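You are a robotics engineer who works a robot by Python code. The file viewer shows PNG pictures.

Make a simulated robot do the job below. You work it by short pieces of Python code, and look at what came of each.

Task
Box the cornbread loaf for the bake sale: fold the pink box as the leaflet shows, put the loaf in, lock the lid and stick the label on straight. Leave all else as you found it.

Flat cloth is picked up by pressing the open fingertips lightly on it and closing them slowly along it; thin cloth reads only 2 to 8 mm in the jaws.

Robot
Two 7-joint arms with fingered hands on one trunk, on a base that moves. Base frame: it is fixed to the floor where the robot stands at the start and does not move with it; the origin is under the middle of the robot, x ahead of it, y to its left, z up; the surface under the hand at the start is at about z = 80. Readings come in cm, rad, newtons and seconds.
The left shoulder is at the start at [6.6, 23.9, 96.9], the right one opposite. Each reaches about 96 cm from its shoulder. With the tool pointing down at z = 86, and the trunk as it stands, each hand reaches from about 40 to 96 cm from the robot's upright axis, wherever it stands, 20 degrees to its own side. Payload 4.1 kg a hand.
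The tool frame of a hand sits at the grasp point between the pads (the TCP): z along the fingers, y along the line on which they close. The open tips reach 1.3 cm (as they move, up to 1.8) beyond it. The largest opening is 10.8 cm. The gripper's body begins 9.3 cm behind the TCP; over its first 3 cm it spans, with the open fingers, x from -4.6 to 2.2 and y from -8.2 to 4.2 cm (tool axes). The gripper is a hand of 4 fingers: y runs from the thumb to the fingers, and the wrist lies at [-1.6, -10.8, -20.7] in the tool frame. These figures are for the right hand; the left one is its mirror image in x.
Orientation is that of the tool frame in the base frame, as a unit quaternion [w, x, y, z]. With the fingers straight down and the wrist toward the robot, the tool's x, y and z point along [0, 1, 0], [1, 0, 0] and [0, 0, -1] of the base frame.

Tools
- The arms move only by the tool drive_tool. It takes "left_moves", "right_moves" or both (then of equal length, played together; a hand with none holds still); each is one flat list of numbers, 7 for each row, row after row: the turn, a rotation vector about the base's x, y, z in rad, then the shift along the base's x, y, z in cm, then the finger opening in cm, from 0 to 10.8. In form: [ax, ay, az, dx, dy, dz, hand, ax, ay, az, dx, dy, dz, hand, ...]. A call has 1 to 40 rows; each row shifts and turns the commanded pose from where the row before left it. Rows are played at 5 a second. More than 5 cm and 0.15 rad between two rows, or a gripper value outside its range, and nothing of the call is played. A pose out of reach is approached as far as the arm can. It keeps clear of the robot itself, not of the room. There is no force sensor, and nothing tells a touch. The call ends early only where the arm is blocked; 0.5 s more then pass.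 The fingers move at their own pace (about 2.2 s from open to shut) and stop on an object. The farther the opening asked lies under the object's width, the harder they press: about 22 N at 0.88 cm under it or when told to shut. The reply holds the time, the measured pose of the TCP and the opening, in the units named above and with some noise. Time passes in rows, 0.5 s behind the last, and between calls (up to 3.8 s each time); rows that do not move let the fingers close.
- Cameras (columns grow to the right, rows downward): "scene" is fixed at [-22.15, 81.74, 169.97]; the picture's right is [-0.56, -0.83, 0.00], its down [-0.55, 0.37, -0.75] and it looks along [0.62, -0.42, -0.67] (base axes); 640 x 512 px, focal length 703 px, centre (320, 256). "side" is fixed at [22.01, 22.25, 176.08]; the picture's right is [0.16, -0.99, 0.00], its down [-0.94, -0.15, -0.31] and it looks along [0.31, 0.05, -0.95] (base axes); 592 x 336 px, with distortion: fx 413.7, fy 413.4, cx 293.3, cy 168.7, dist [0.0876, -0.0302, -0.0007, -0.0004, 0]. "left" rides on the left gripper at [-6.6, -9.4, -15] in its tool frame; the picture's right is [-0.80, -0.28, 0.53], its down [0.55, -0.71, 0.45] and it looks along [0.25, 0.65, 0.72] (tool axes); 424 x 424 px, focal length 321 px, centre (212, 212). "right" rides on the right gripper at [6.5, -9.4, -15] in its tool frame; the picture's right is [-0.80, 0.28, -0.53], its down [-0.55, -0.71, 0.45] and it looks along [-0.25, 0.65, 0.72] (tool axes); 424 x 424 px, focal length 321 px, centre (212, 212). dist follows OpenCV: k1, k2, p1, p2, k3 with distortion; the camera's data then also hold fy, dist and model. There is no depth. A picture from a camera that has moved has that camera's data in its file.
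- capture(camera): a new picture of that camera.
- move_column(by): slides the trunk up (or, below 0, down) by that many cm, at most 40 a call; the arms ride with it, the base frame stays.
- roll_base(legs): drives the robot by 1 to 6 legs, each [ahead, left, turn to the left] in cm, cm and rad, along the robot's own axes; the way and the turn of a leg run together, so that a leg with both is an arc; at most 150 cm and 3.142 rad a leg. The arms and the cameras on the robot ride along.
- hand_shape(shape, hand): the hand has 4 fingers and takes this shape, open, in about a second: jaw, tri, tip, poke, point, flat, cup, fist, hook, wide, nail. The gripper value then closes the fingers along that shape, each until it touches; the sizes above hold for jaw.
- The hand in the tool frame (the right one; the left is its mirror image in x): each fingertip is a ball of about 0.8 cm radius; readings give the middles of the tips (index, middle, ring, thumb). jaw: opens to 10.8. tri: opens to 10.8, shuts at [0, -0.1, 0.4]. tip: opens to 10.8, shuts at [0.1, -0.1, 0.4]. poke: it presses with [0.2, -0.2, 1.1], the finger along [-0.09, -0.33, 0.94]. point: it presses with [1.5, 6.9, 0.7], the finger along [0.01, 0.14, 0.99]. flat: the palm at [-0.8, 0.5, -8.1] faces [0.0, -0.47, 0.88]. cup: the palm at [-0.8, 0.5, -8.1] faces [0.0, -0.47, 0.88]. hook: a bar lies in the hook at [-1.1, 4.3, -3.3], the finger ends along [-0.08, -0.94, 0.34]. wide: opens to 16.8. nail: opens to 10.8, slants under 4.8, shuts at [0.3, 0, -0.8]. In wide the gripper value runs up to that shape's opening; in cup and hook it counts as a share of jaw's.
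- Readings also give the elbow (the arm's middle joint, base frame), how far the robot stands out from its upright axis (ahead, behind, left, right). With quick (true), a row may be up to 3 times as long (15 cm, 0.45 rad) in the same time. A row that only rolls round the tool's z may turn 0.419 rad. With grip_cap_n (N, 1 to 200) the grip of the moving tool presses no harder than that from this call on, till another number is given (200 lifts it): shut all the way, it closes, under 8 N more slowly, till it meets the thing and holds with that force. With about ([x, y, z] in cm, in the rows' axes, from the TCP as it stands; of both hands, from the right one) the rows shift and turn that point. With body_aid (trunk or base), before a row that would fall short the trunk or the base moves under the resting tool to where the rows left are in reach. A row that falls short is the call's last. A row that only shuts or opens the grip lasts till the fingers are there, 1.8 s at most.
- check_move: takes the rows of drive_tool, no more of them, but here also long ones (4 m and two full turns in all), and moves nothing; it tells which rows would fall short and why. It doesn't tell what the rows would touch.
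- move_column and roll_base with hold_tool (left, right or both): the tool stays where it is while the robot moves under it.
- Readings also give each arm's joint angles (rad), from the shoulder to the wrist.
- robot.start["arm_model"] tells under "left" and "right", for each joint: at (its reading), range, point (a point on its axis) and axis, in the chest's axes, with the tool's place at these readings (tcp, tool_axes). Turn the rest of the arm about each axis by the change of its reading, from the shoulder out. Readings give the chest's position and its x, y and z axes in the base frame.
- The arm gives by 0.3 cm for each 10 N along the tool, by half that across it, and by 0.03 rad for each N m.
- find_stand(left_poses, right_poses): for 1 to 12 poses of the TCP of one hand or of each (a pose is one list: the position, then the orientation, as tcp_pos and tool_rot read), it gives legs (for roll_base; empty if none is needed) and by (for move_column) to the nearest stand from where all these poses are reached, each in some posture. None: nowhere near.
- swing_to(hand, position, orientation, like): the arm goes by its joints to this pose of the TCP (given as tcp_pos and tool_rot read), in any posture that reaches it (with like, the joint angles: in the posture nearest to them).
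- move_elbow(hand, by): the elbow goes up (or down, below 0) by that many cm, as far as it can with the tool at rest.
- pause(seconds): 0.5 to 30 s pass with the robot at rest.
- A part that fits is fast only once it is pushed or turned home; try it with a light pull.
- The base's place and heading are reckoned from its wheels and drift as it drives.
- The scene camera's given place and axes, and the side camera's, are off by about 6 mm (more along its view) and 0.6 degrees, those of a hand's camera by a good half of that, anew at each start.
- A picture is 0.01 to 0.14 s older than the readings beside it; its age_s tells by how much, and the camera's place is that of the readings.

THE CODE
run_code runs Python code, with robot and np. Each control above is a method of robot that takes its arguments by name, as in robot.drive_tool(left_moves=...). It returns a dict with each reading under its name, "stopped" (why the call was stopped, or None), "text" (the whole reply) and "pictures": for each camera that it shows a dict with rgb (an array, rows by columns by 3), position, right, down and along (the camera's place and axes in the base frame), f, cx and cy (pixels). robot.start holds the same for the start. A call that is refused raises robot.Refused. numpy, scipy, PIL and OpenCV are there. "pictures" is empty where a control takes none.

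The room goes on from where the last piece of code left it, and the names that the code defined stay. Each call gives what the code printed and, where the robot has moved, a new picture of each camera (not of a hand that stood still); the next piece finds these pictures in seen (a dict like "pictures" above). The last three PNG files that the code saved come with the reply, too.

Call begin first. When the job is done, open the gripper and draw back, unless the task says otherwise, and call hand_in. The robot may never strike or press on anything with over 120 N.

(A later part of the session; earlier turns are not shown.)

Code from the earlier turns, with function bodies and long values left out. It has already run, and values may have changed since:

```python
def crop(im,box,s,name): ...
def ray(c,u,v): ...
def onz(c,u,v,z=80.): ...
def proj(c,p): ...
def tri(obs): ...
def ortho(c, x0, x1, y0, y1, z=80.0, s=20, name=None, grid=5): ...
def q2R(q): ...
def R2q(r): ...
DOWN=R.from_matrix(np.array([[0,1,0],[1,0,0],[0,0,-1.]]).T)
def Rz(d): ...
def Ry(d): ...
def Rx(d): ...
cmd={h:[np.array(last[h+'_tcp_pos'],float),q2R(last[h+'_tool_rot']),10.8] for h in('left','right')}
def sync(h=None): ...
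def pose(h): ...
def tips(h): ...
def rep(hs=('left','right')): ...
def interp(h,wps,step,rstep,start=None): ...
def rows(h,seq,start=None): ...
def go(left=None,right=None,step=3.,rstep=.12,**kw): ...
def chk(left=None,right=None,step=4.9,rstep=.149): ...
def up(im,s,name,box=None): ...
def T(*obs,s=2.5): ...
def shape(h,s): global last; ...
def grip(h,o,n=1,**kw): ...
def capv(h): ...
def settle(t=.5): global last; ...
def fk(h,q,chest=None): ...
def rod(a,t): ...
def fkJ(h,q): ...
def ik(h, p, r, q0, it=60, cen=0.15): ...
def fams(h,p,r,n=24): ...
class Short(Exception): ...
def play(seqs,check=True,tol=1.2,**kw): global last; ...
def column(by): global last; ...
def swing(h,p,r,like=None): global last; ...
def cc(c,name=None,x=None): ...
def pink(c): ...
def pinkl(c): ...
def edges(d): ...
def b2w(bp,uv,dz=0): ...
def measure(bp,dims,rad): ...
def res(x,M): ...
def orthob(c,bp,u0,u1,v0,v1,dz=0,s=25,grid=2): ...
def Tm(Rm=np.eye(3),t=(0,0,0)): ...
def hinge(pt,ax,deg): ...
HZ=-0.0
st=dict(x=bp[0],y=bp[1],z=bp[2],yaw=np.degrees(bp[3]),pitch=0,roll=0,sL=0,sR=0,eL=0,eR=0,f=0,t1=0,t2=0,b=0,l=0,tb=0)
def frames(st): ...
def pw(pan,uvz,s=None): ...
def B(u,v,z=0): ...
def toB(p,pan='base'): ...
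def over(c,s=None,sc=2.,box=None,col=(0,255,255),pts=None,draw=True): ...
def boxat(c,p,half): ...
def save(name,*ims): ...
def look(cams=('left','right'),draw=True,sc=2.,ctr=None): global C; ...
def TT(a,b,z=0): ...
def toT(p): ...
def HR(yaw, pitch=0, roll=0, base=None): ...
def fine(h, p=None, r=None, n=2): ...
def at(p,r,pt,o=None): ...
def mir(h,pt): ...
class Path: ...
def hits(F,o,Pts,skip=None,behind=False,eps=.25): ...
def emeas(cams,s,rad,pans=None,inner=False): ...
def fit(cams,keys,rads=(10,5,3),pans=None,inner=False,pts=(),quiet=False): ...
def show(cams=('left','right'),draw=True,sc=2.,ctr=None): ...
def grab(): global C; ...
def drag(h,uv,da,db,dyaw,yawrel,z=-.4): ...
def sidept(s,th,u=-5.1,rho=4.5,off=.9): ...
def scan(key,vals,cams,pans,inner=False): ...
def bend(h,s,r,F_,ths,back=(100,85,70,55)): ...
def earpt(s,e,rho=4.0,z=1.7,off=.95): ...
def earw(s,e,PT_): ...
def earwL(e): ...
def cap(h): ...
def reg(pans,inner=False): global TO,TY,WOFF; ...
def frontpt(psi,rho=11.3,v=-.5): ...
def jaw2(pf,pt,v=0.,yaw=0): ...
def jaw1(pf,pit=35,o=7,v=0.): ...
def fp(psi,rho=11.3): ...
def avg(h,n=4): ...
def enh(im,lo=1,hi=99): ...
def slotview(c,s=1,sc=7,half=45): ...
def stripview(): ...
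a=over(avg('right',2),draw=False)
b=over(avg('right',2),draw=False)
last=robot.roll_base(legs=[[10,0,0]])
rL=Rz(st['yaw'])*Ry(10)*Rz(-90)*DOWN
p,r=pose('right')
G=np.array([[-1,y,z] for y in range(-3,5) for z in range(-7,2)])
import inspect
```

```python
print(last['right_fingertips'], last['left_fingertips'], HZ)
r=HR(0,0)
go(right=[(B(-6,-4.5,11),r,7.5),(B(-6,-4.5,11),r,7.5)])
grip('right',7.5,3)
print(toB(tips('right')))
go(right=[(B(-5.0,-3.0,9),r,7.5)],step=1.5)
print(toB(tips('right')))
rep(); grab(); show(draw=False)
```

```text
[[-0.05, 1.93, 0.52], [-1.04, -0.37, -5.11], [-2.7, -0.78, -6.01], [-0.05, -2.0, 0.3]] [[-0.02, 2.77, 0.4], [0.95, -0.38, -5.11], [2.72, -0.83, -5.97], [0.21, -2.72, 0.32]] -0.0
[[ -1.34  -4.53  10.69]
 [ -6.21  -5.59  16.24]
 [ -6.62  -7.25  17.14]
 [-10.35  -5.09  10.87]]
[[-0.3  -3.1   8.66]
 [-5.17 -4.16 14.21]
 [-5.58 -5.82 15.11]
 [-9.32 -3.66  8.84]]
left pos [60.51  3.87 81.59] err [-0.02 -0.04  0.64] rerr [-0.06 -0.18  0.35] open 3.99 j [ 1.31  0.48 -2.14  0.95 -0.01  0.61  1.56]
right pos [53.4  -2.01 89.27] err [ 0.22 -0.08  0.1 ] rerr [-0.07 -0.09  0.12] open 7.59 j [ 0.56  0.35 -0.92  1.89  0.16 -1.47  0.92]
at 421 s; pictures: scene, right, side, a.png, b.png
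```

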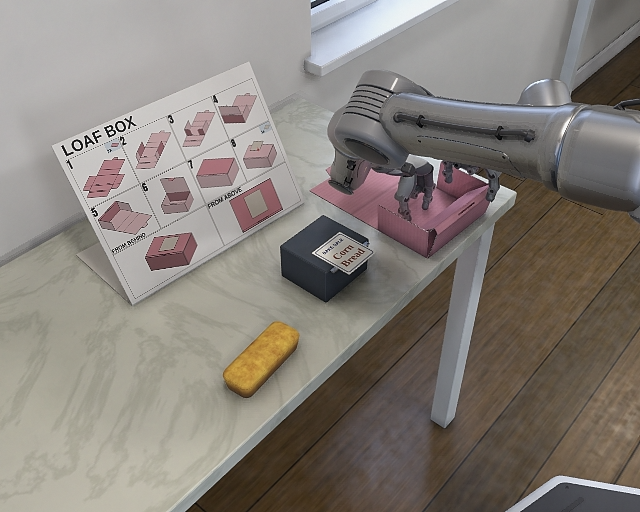

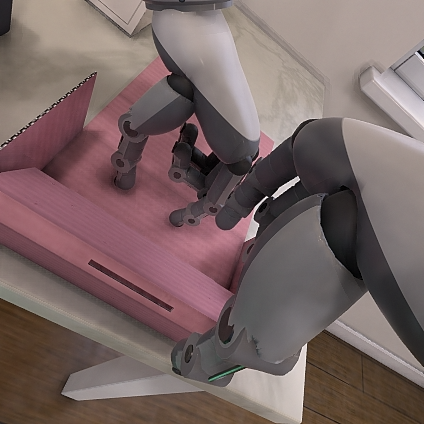

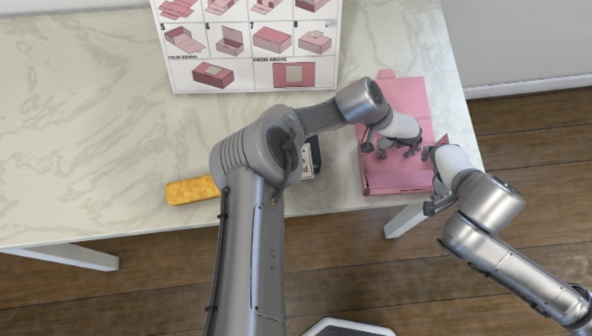

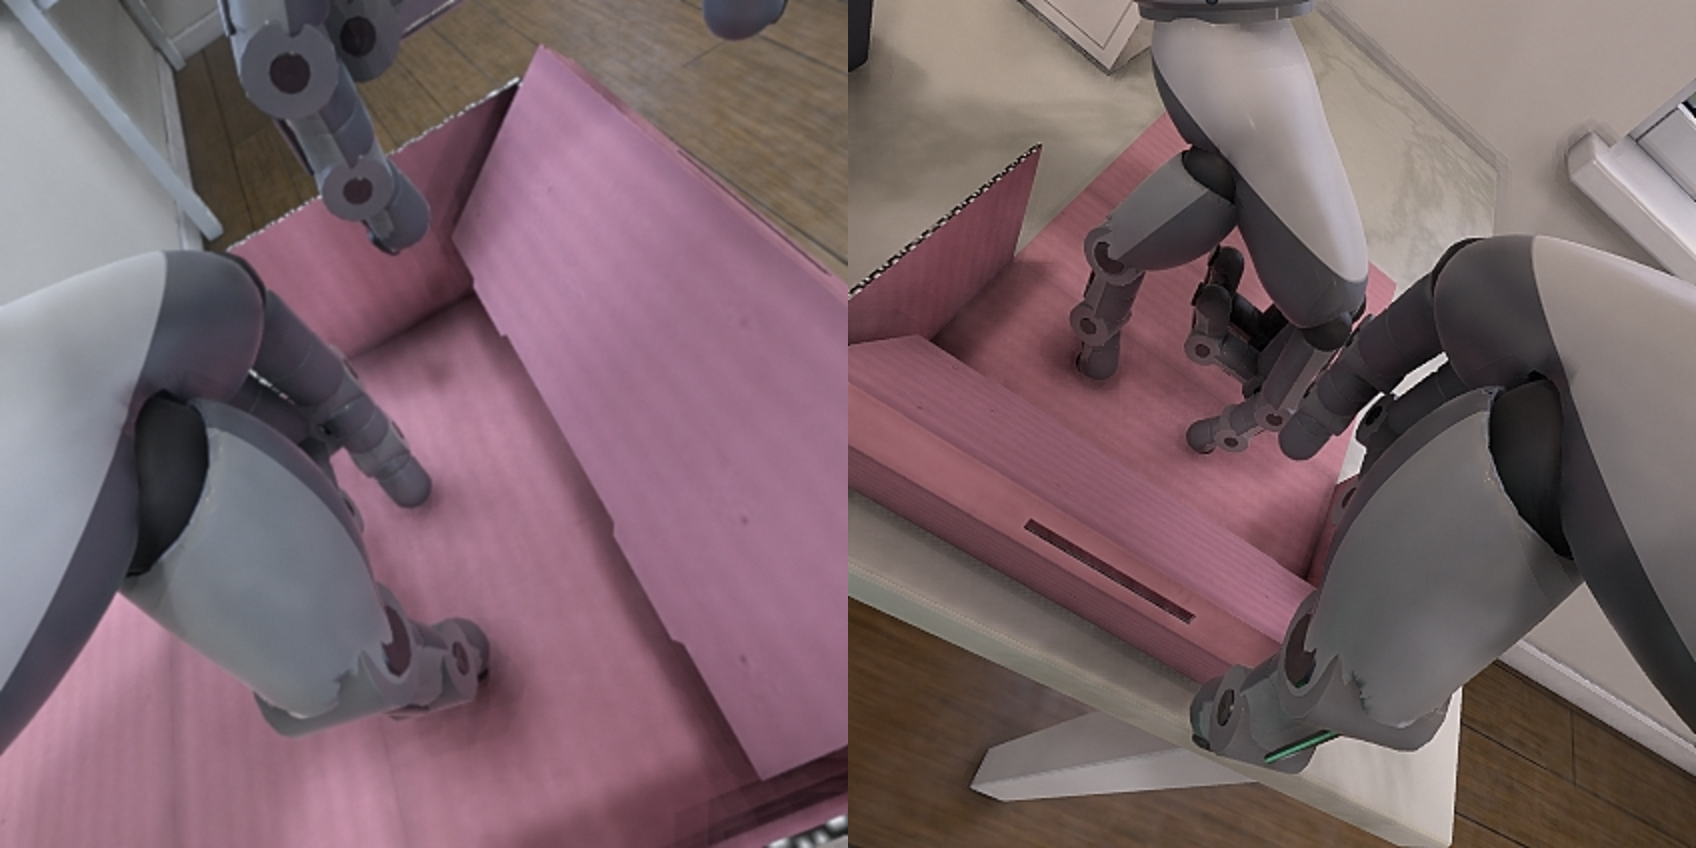

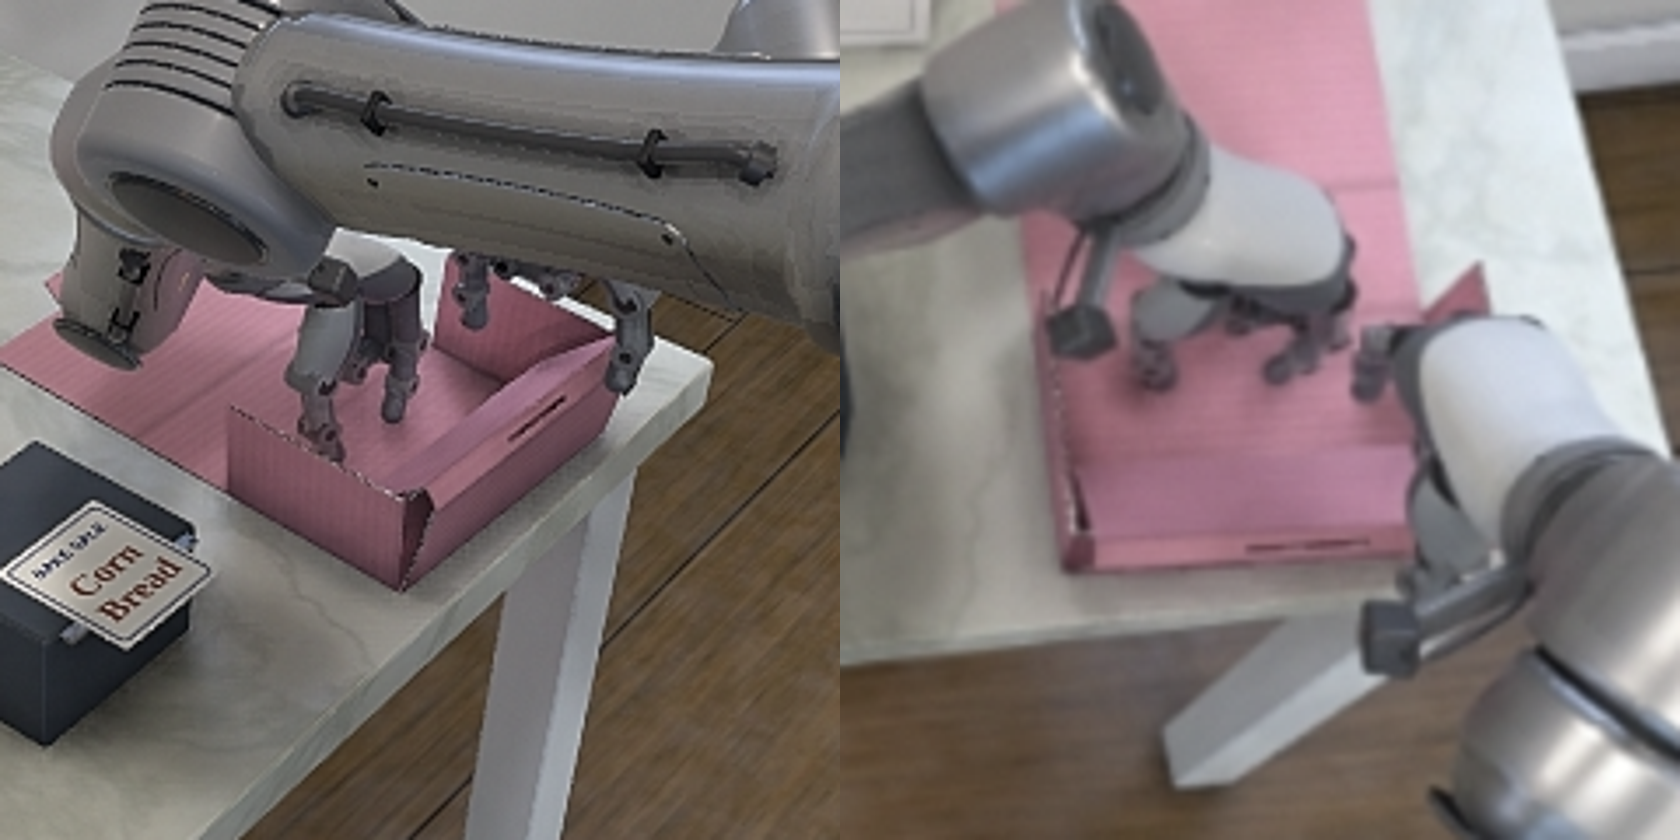

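```python
V=-3.0
go(right=[(B(-5.2,V,6.5),r,7.0),(B(-5.5,V,5.6),r,5.0),(B(-5.6,V,5.2),r,3.2)],step=.6)
grip('right',3.2,2)
print(toB(tips('right')))
rep(); grab(); show(draw=False)
bx=(300,180,424,380)
save('c.png',enh(over(avg('left'),sc=5,box=bx,draw=False)),over(C['left'],sc=4.7,box=(150,0,424,212),draw=False))
```

```text
[[-3.09 -3.25  4.83]
 [-6.09 -4.1  10.5 ]
 [-6.31 -5.85 11.32]
 [-7.96 -3.39  5.03]]
left pos [60.51  3.86 81.59] err [-0.02 -0.05  0.64] rerr [-0.06 -0.18  0.35] open 4.26 j [ 1.31  0.48 -2.14  0.94 -0.01  0.61  1.56]
right pos [52.71 -2.24 85.54] err [ 0.12 -0.17  0.17] rerr [-0.07 -0.09  0.12] open 3.02 j [ 0.52  0.36 -0.96  1.83  0.12 -1.38  0.93]
at 424 s; pictures: scene, right, side, a.png, b.png, c.png
```

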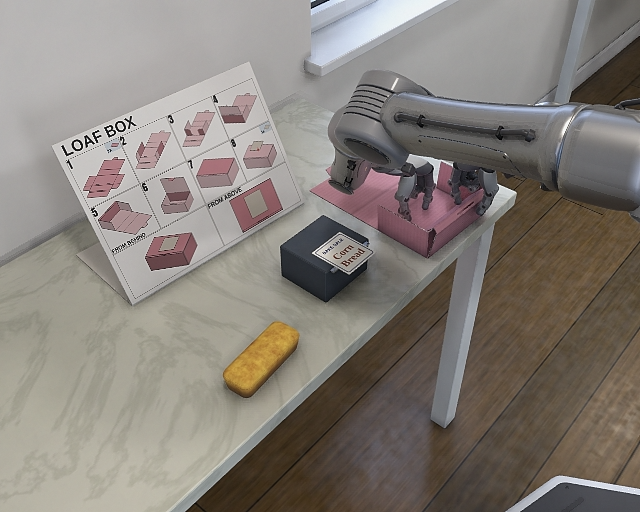

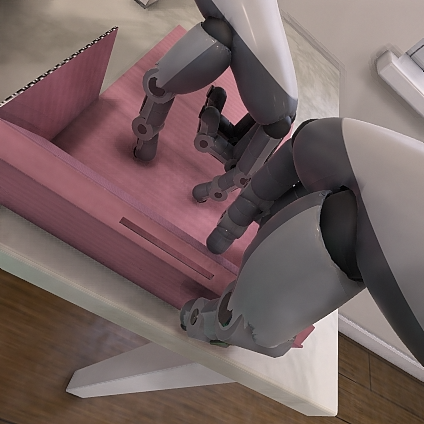

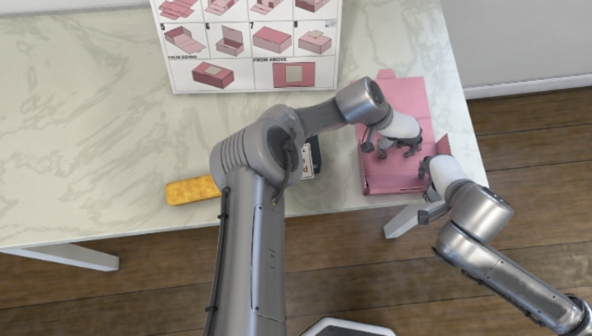

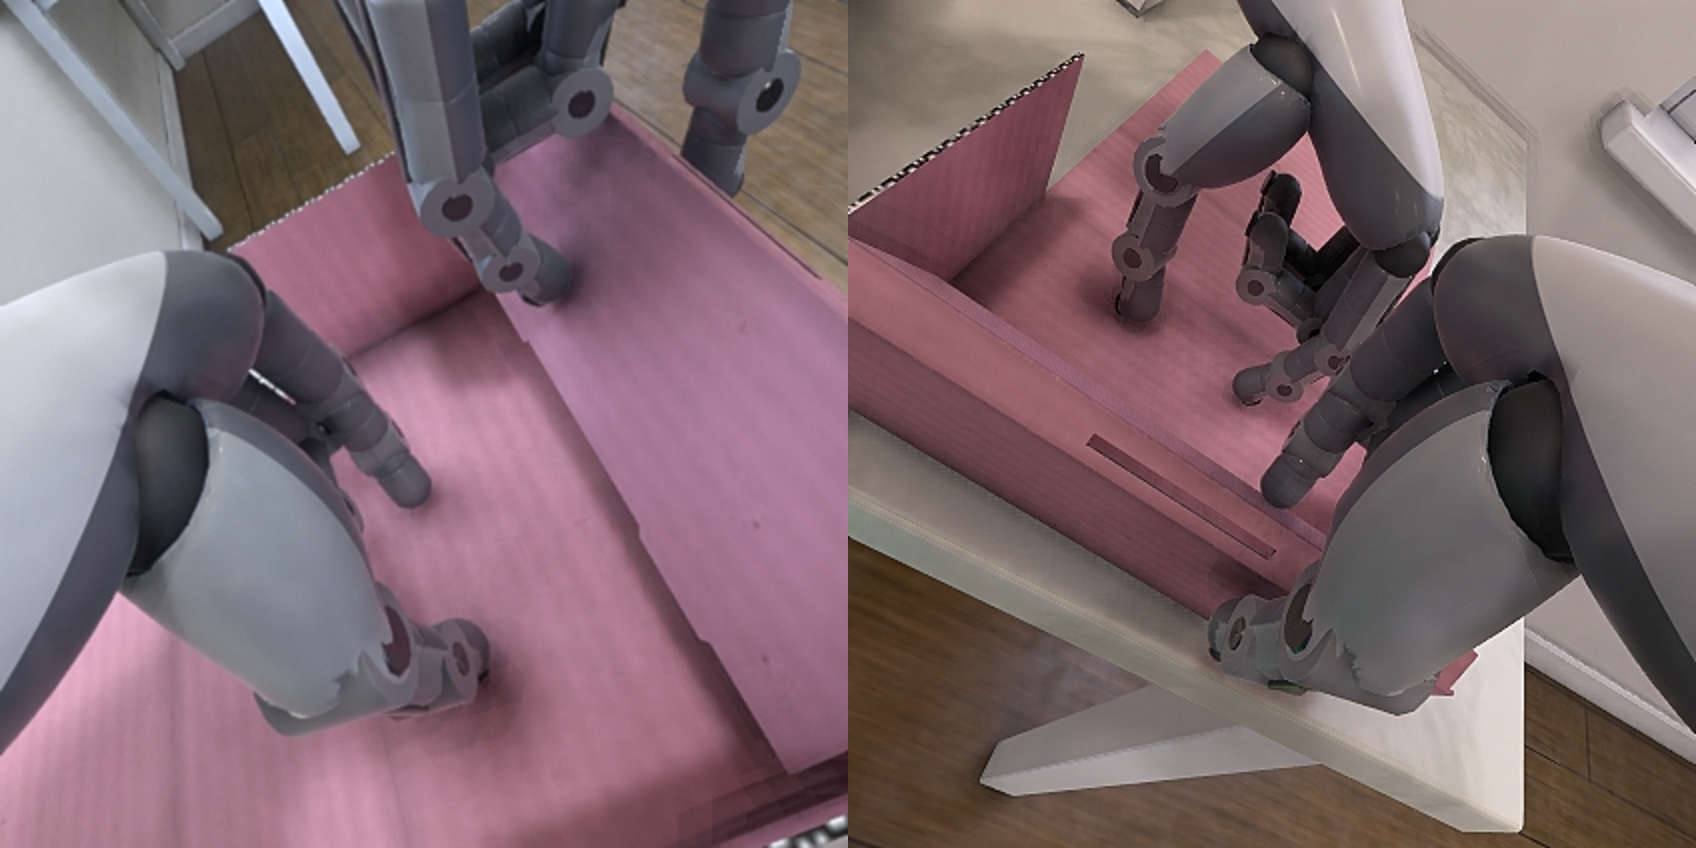

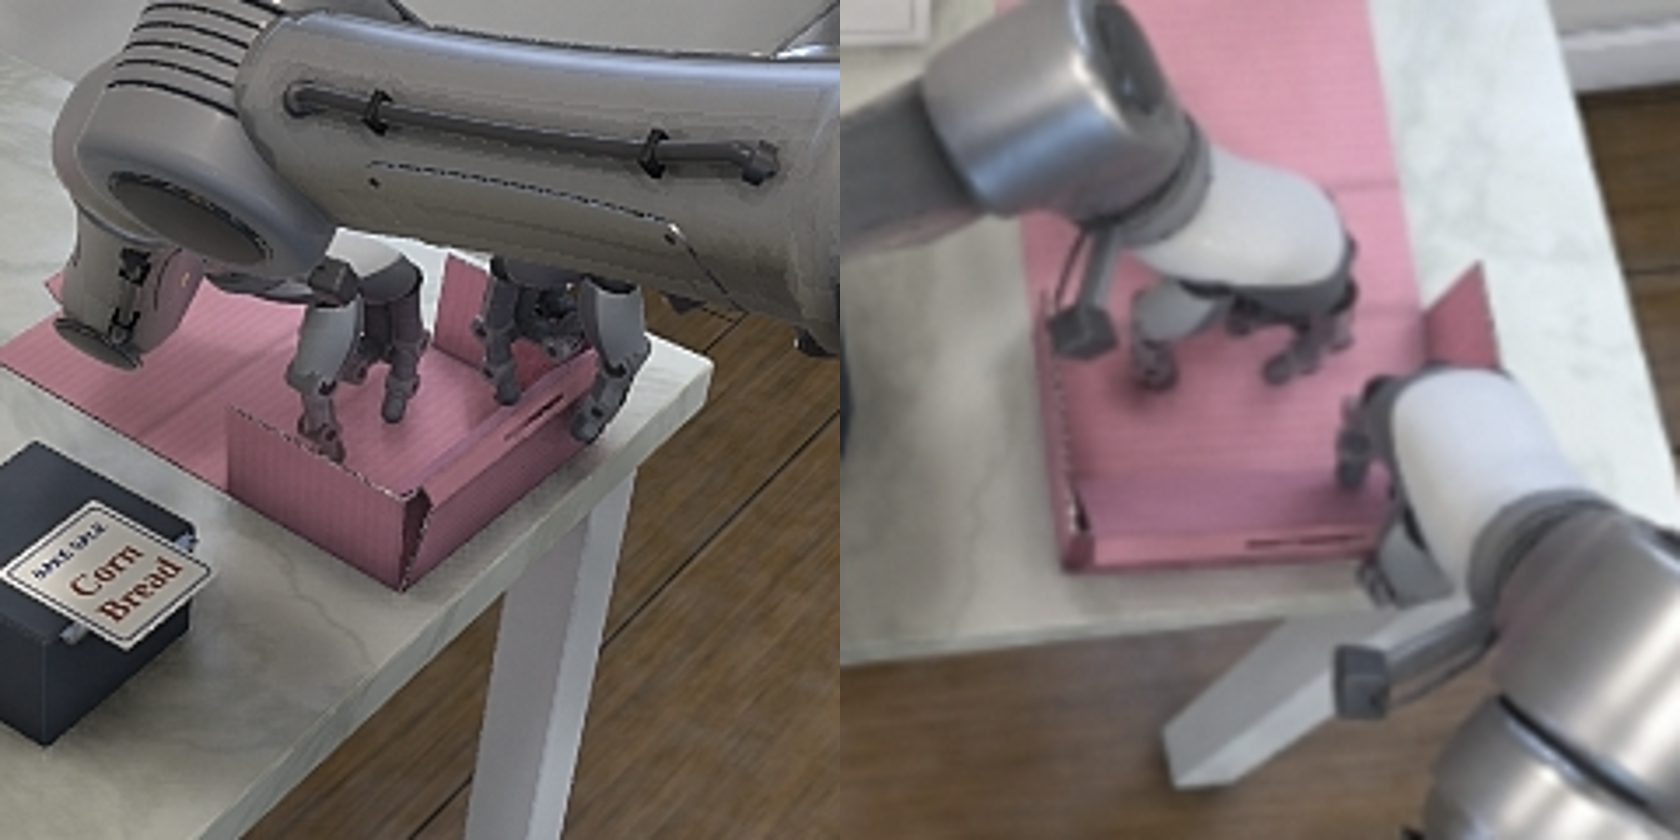

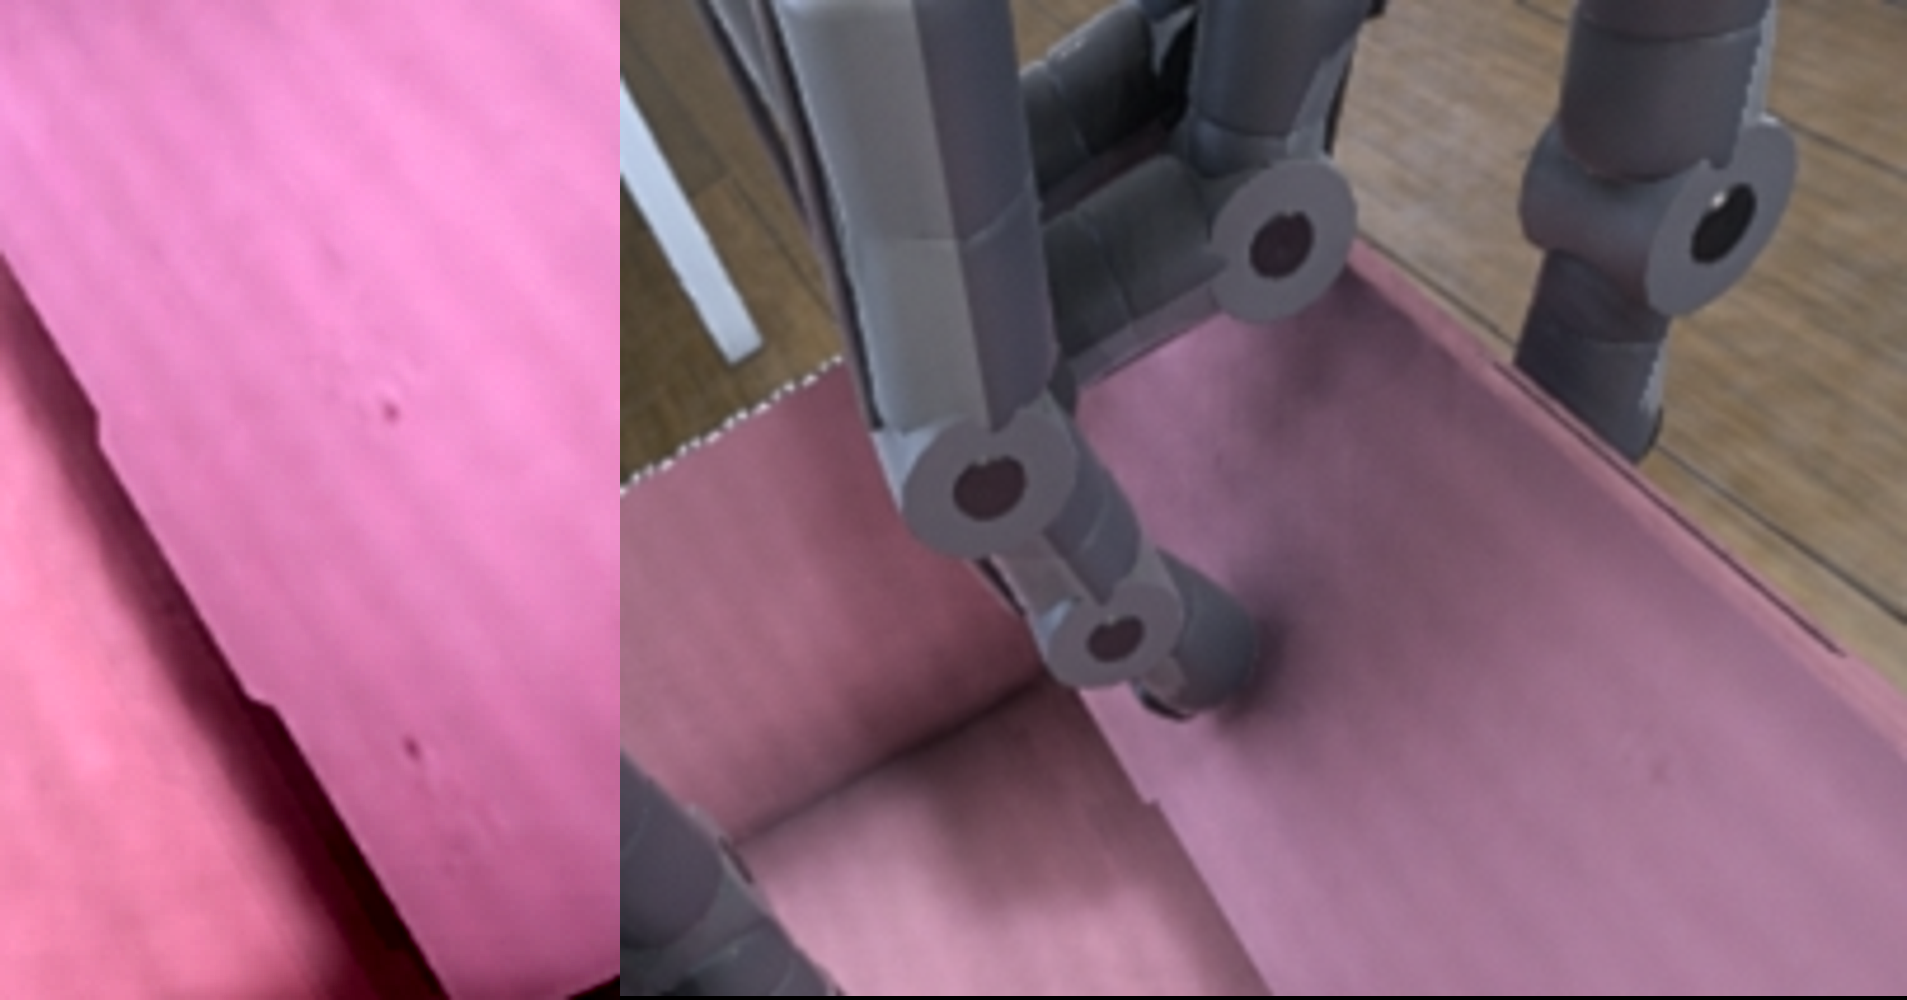

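```python
ims=[]
def stepv(u,z,o,pit=0,v=None,n=1):
    go(right=[(B(u,V if v is None else v,z),HR(0,pit),o)],step=.3,rstep=.03)
    grip('right',o,n)
    p,r_=pose('right'); print(u,z,o,'err',p-cmd['right'][0],'rerr',np.degrees((r_*cmd['right'][1].inv()).as_rotvec()).round(2),'open',last['right_opening'],'tips',toB(tips('right'))[[0,3]].round(2).tolist(),'mid',last['right_fingertips'][1])
    c=avg('left'); return c
for u,z,o in [(-5.25,4.8,2.5),(-5.25,4.3,2.5),(-5.25,3.9,2.5)]:
    c=stepv(u,z,o); ims.append(over(c,sc=2.6,box=(190,0,424,400),draw=False))
save('c.png',*ims)
grab(); show(draw=False)
```

```text
-5.25 4.8 2.5 err [ 0.15 -0.12  0.2 ] rerr [-0.07 -0.09  0.12] open 2.47 tips [[-3.35, -3.2, 4.6], [-7.09, -3.29, 4.68]] mid [-0.85, -0.38, -5.37]
-5.25 4.3 2.5 err [ 0.16 -0.17  0.23] rerr [-0.07 -0.09  0.12] open 2.12 tips [[-3.33, -3.11, 4.01], [-7.1, -3.34, 4.21]] mid [-0.99, -0.41, -5.41]
-5.25 3.9 2.5 err [ 0.17 -0.09  0.1 ] rerr [-0.07 -0.09  0.12] open 2.12 tips [[-3.3, -3.03, 3.48], [-7.23, -3.24, 3.71]] mid [-0.99, -0.41, -5.41]
at 429 s; pictures: scene, right, side, c.png, a.png, b.png
```

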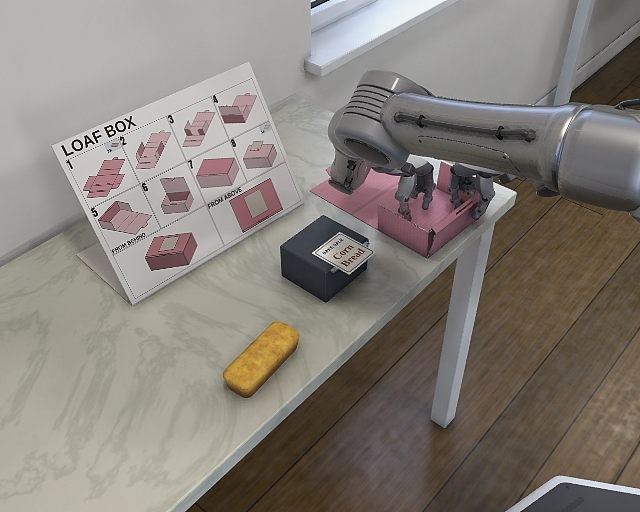

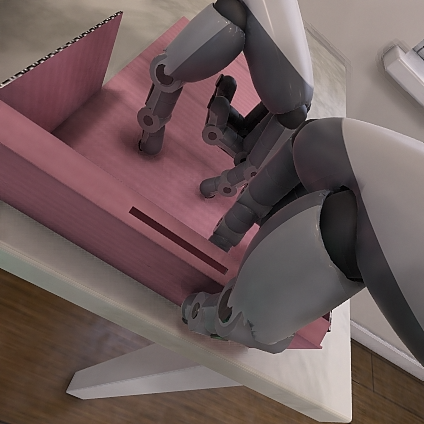

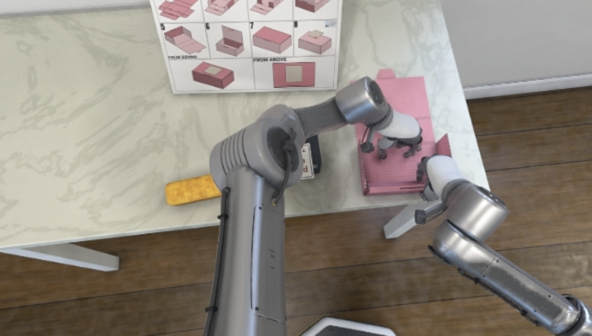

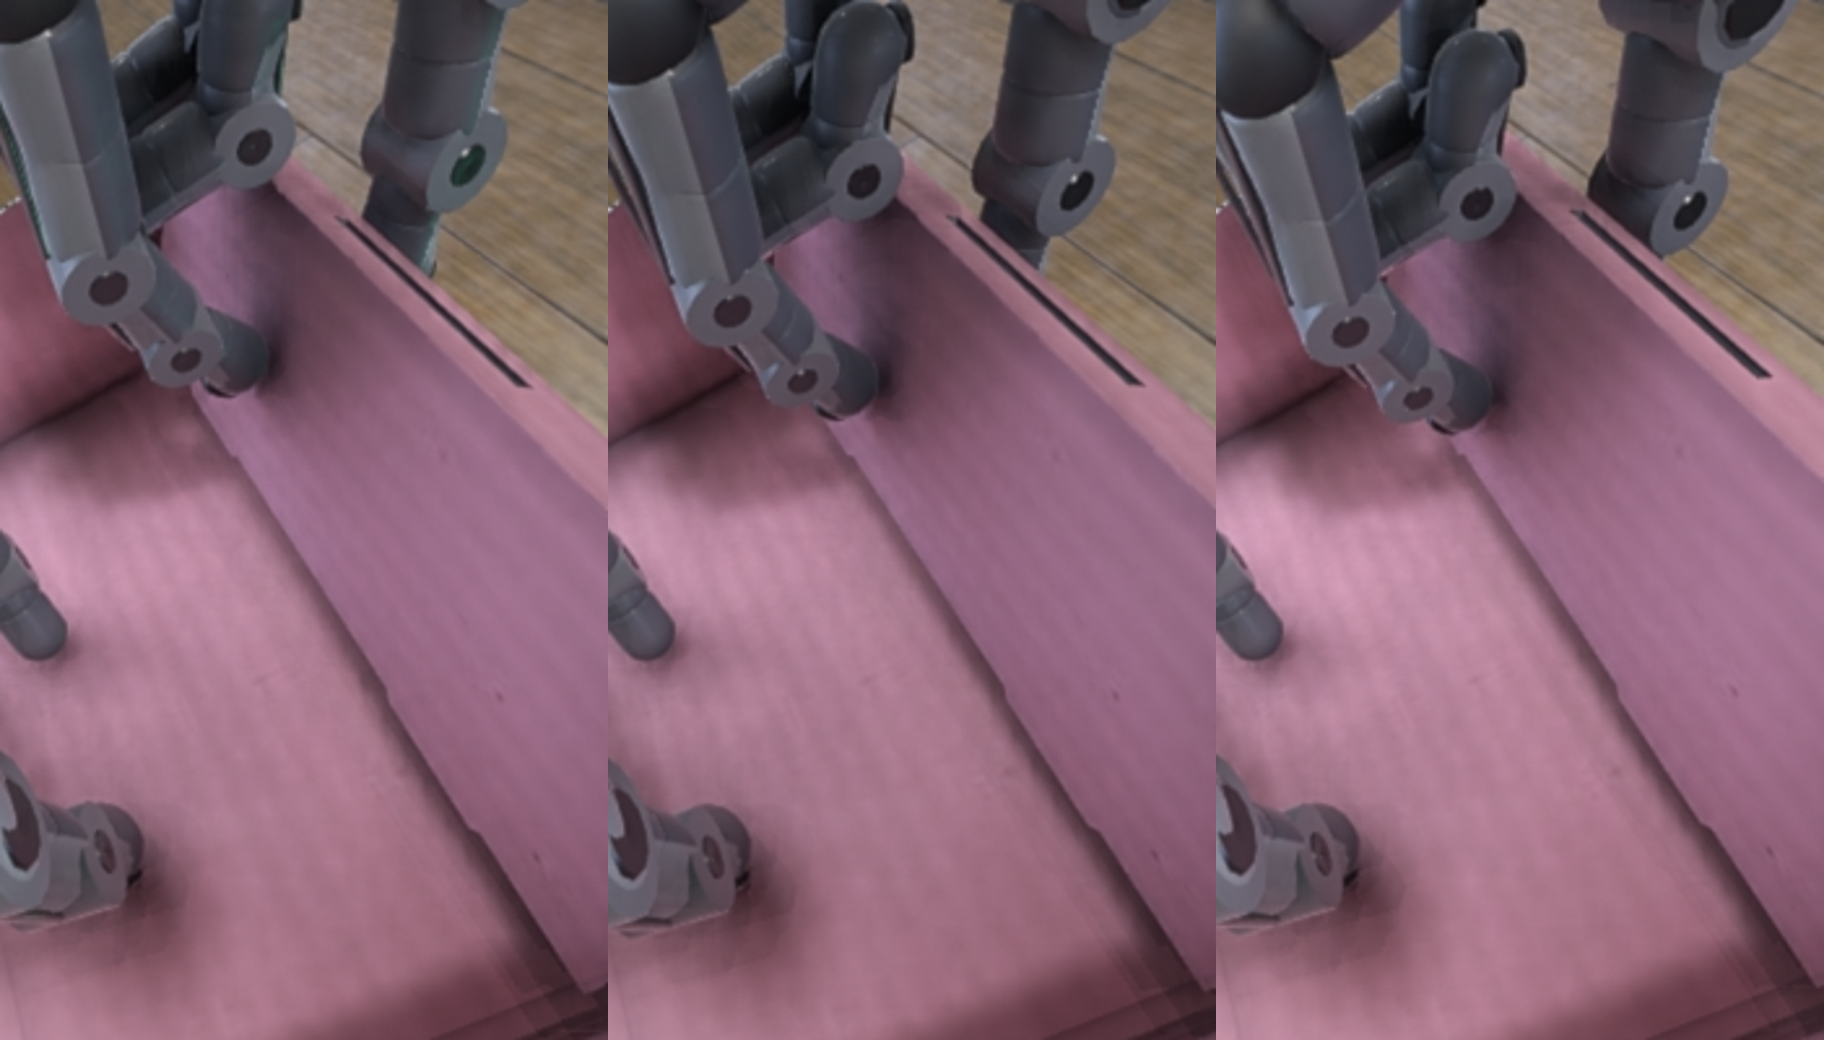

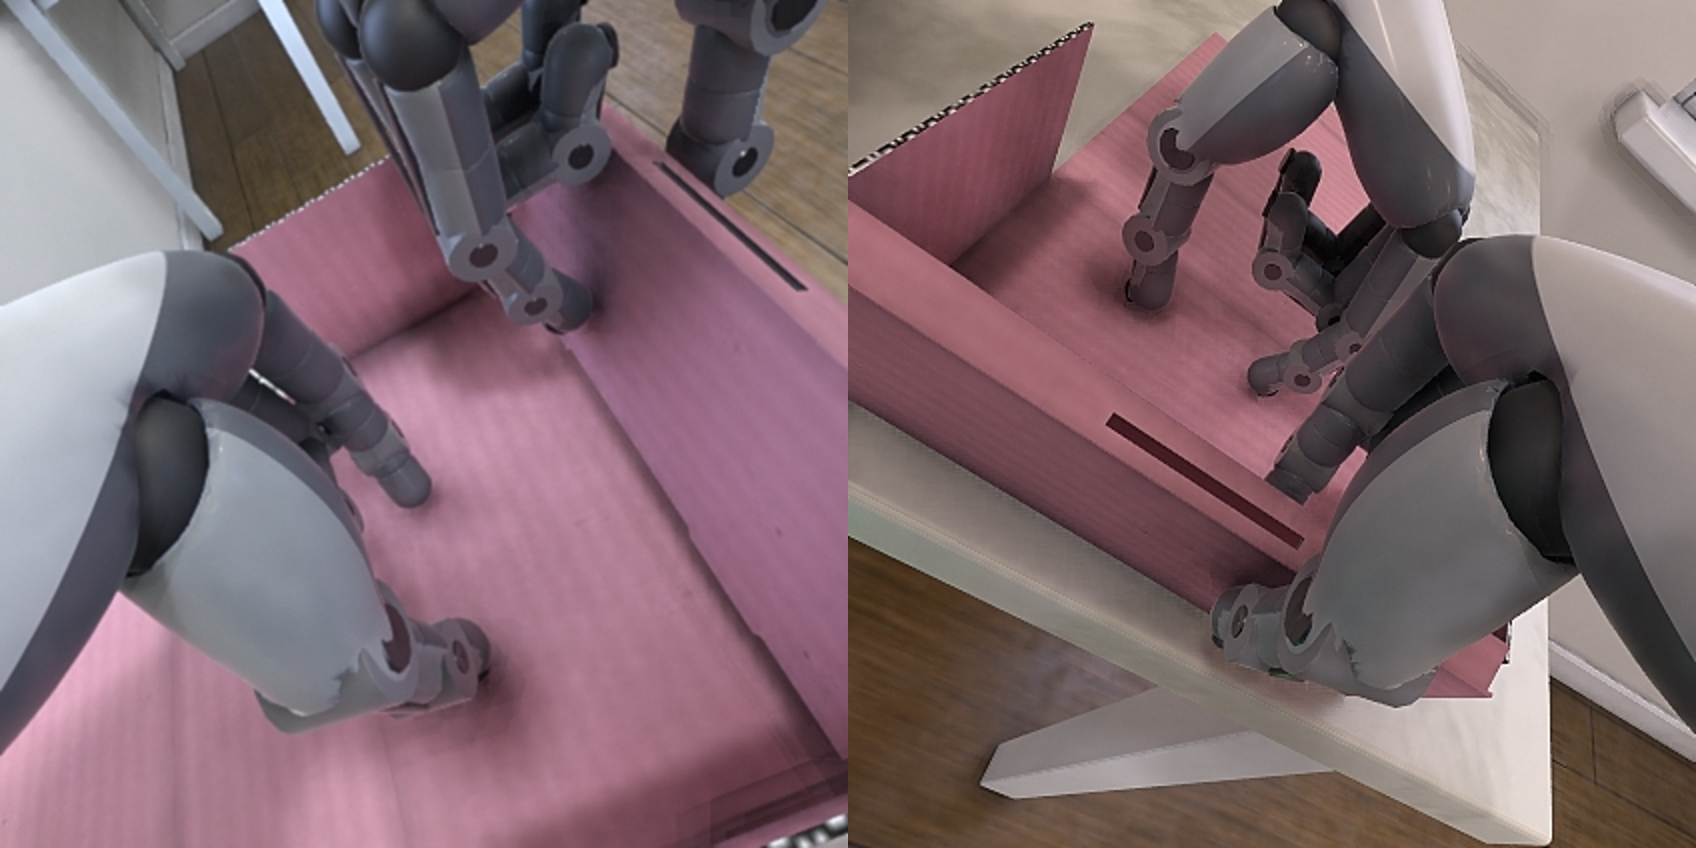

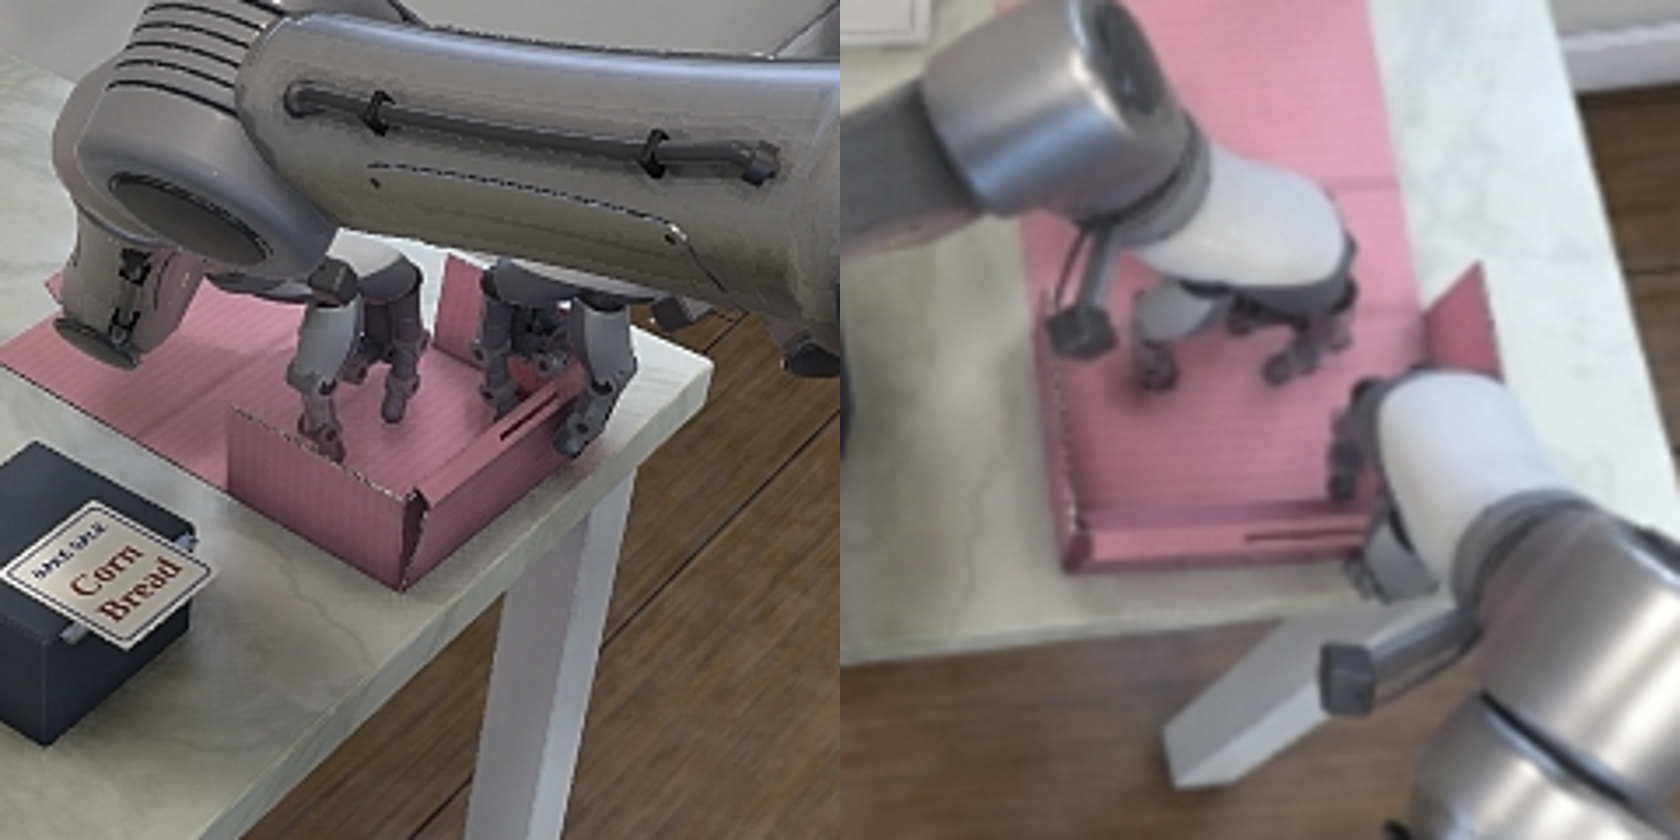

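```python
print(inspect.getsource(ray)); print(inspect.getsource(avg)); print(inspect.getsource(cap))
c=C['left']; p,r_=pose('right')
for px,x0 in [((289.6,78),-.3),((238,128),1.1),((268.5,152),.75)]:
    d=ray(c,px); d=np.ravel(d); o=r_.inv().apply(c['position']-p); dd=r_.inv().apply(d); t=(x0-o[0])/dd[0]; q=o+t*dd; print(q,toB(p+r_.apply(q)))
st.update(f=87,t1=75,t2=90)
fit([C['left'],C['right'],C['scene']],['f','t1','t2'],rads=(10,5,3),pans=['front','top','inner'],inner=True)
show(draw=True)
```

```text
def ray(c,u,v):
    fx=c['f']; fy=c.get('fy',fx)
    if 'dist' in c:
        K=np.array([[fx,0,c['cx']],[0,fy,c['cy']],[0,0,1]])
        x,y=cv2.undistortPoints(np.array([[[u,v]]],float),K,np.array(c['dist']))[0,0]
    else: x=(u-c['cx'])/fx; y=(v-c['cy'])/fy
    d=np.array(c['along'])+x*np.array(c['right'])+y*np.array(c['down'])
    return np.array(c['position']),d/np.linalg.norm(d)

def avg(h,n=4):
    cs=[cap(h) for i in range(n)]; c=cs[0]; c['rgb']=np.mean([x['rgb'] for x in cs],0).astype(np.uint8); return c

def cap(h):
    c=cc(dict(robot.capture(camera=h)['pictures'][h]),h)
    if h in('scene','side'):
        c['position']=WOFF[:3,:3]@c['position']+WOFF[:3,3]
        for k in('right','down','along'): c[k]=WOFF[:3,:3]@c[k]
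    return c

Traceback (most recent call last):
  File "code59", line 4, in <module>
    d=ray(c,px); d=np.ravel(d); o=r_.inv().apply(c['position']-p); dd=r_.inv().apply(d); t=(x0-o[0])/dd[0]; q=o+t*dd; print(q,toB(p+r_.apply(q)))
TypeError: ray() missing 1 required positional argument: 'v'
at 429 s; pictures: none, as the robot has not moved
```

```python
c=C['left']; p,r_=pose('right')
for px,x0 in [((289.6,78),-.3),((238,128),1.1),((268.5,152),.75)]:
    _,d=ray(c,*px); o=r_.inv().apply(c['position']-p); dd=r_.inv().apply(d); t=(x0-o[0])/dd[0]; q=o+t*dd; print(q,toB(p+r_.apply(q)))
st.update(f=87,t1=75,t2=90)
fit([C['left'],C['right'],C['scene']],['f','t1','t2'],rads=(10,5,3),pans=['front','top','inner'],inner=True)
show(draw=True)
```

```text
[-0.3   0.37 -3.65] [-4.74 -3.42  7.66]
[ 1.1   3.73 -3.64] [-1.39 -2.01  7.64]
[ 0.75  2.75 -0.92] [-2.36 -2.37  4.93]
fit n 173 med 0.47 {'f': 84.63, 't1': 71.51, 't2': 89.56} table [ 8.03 19.85]
at 429 s; pictures: a.png, b.png
```

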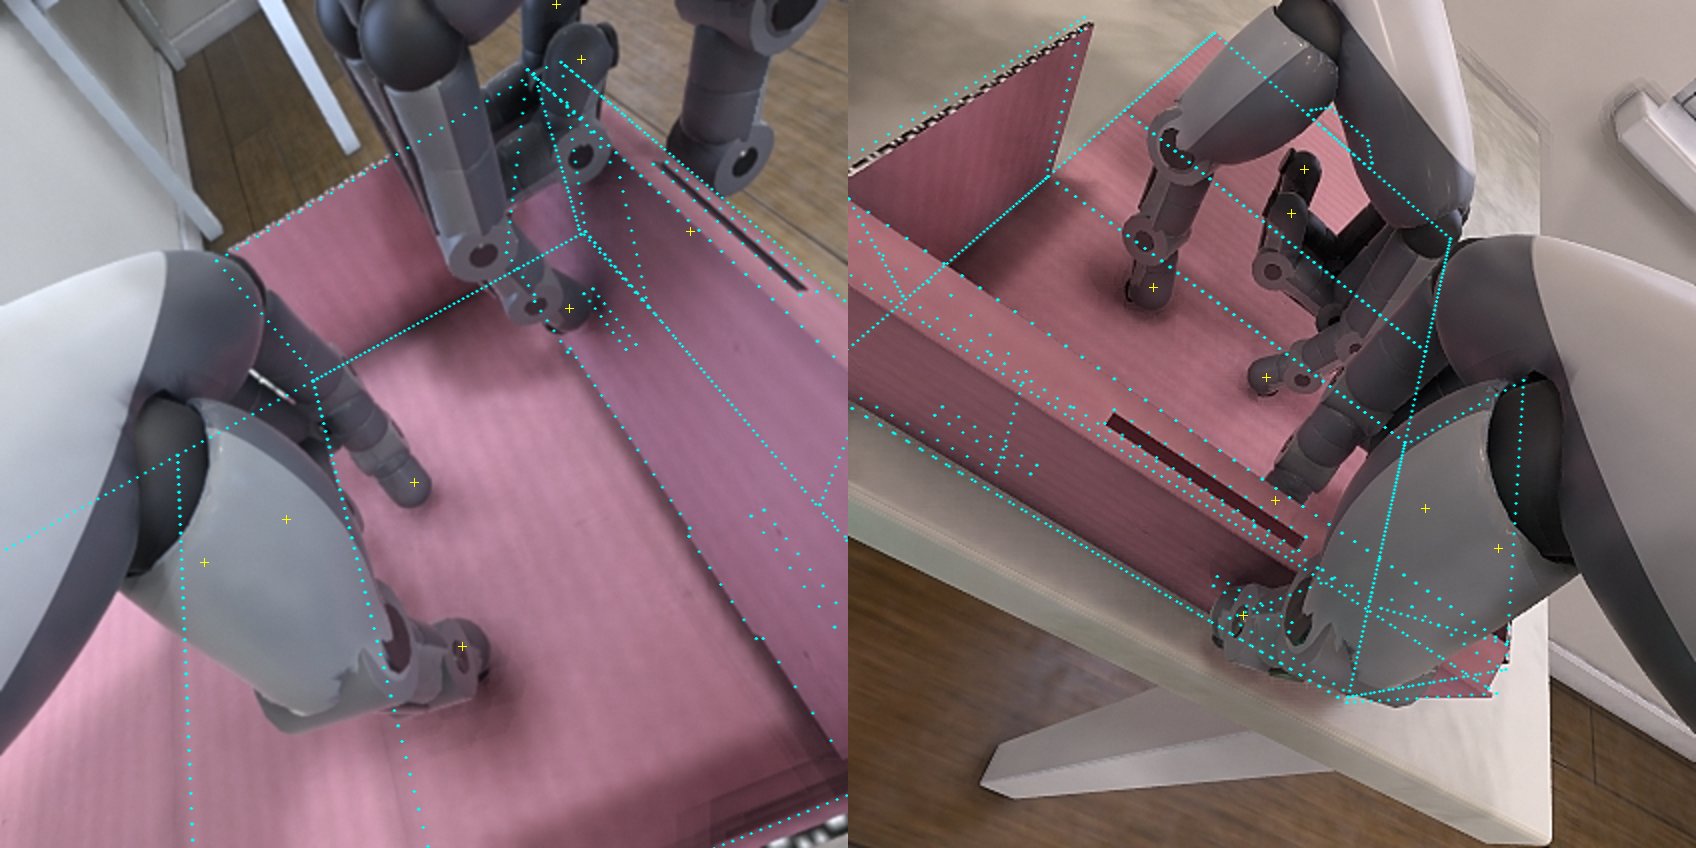

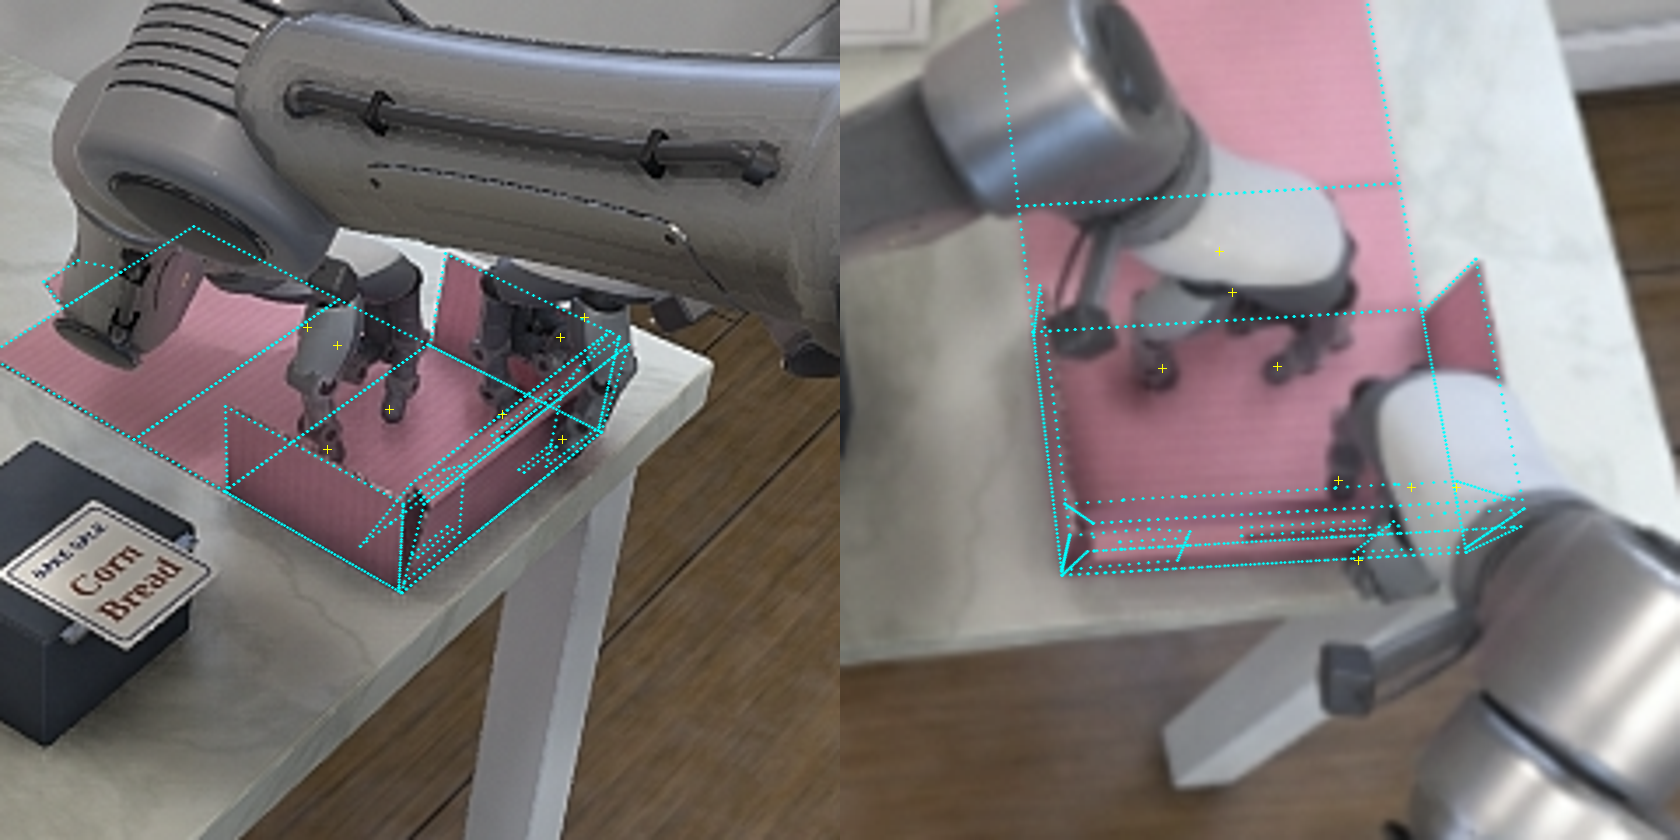

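```python
ims=[]
for u,z,o,pit in [(-5.2,4.6,2.5,6),(-5.1,4.4,2.5,13),(-5.1,3.9,2.5,13),(-5.1,3.5,2.5,13)]:
    c=stepv(u,z,o,pit); ims.append(over(c,sc=2.6,box=(190,0,424,400),draw=False))
save('c.png',*ims[1:])
grab()
fit([C['left'],C['right'],C['scene']],['f','t1','t2'],rads=(10,5,3),pans=['front','top','inner'],inner=True)
show(draw=False)
```

```text
-5.2 4.6 2.5 err [ 0.12 -0.13 -0.09] rerr [-0.25 -0.31 -0.03] open 2.08 tips [[-3.25, -3.17, 4.21], [-7.2, -3.2, 3.97]] mid [-0.88, -0.34, -5.18]
-5.1 4.4 2.5 err [ 0.08 -0.1   0.14] rerr [-0.47  0.11  0.08] open 2.15 tips [[-3.21, -3.02, 4.38], [-7.24, -3.24, 3.75]] mid [-0.89, -0.41, -5.34]
-5.1 3.9 2.5 err [ 0.19 -0.07  0.4 ] rerr [-0.63  0.09  0.06] open 2.3 tips [[-2.86, -3.17, 4.22], [-7.14, -3.23, 3.35]] mid [-0.95, -0.42, -5.05]
-5.1 3.5 2.5 err [0.23 0.02 0.73] rerr [-0.67  0.25  0.22] open 2.35 tips [[-2.8, -3.08, 4.14], [-6.98, -3.24, 3.56]] mid [-0.91, -0.38, -5.01]
fit n 117 med 0.24 {'f': 81.93, 't1': 77.81, 't2': 83.08} table [ 8.03 19.85]
at 435 s; pictures: scene, right, side, c.png, a.png, b.png
```

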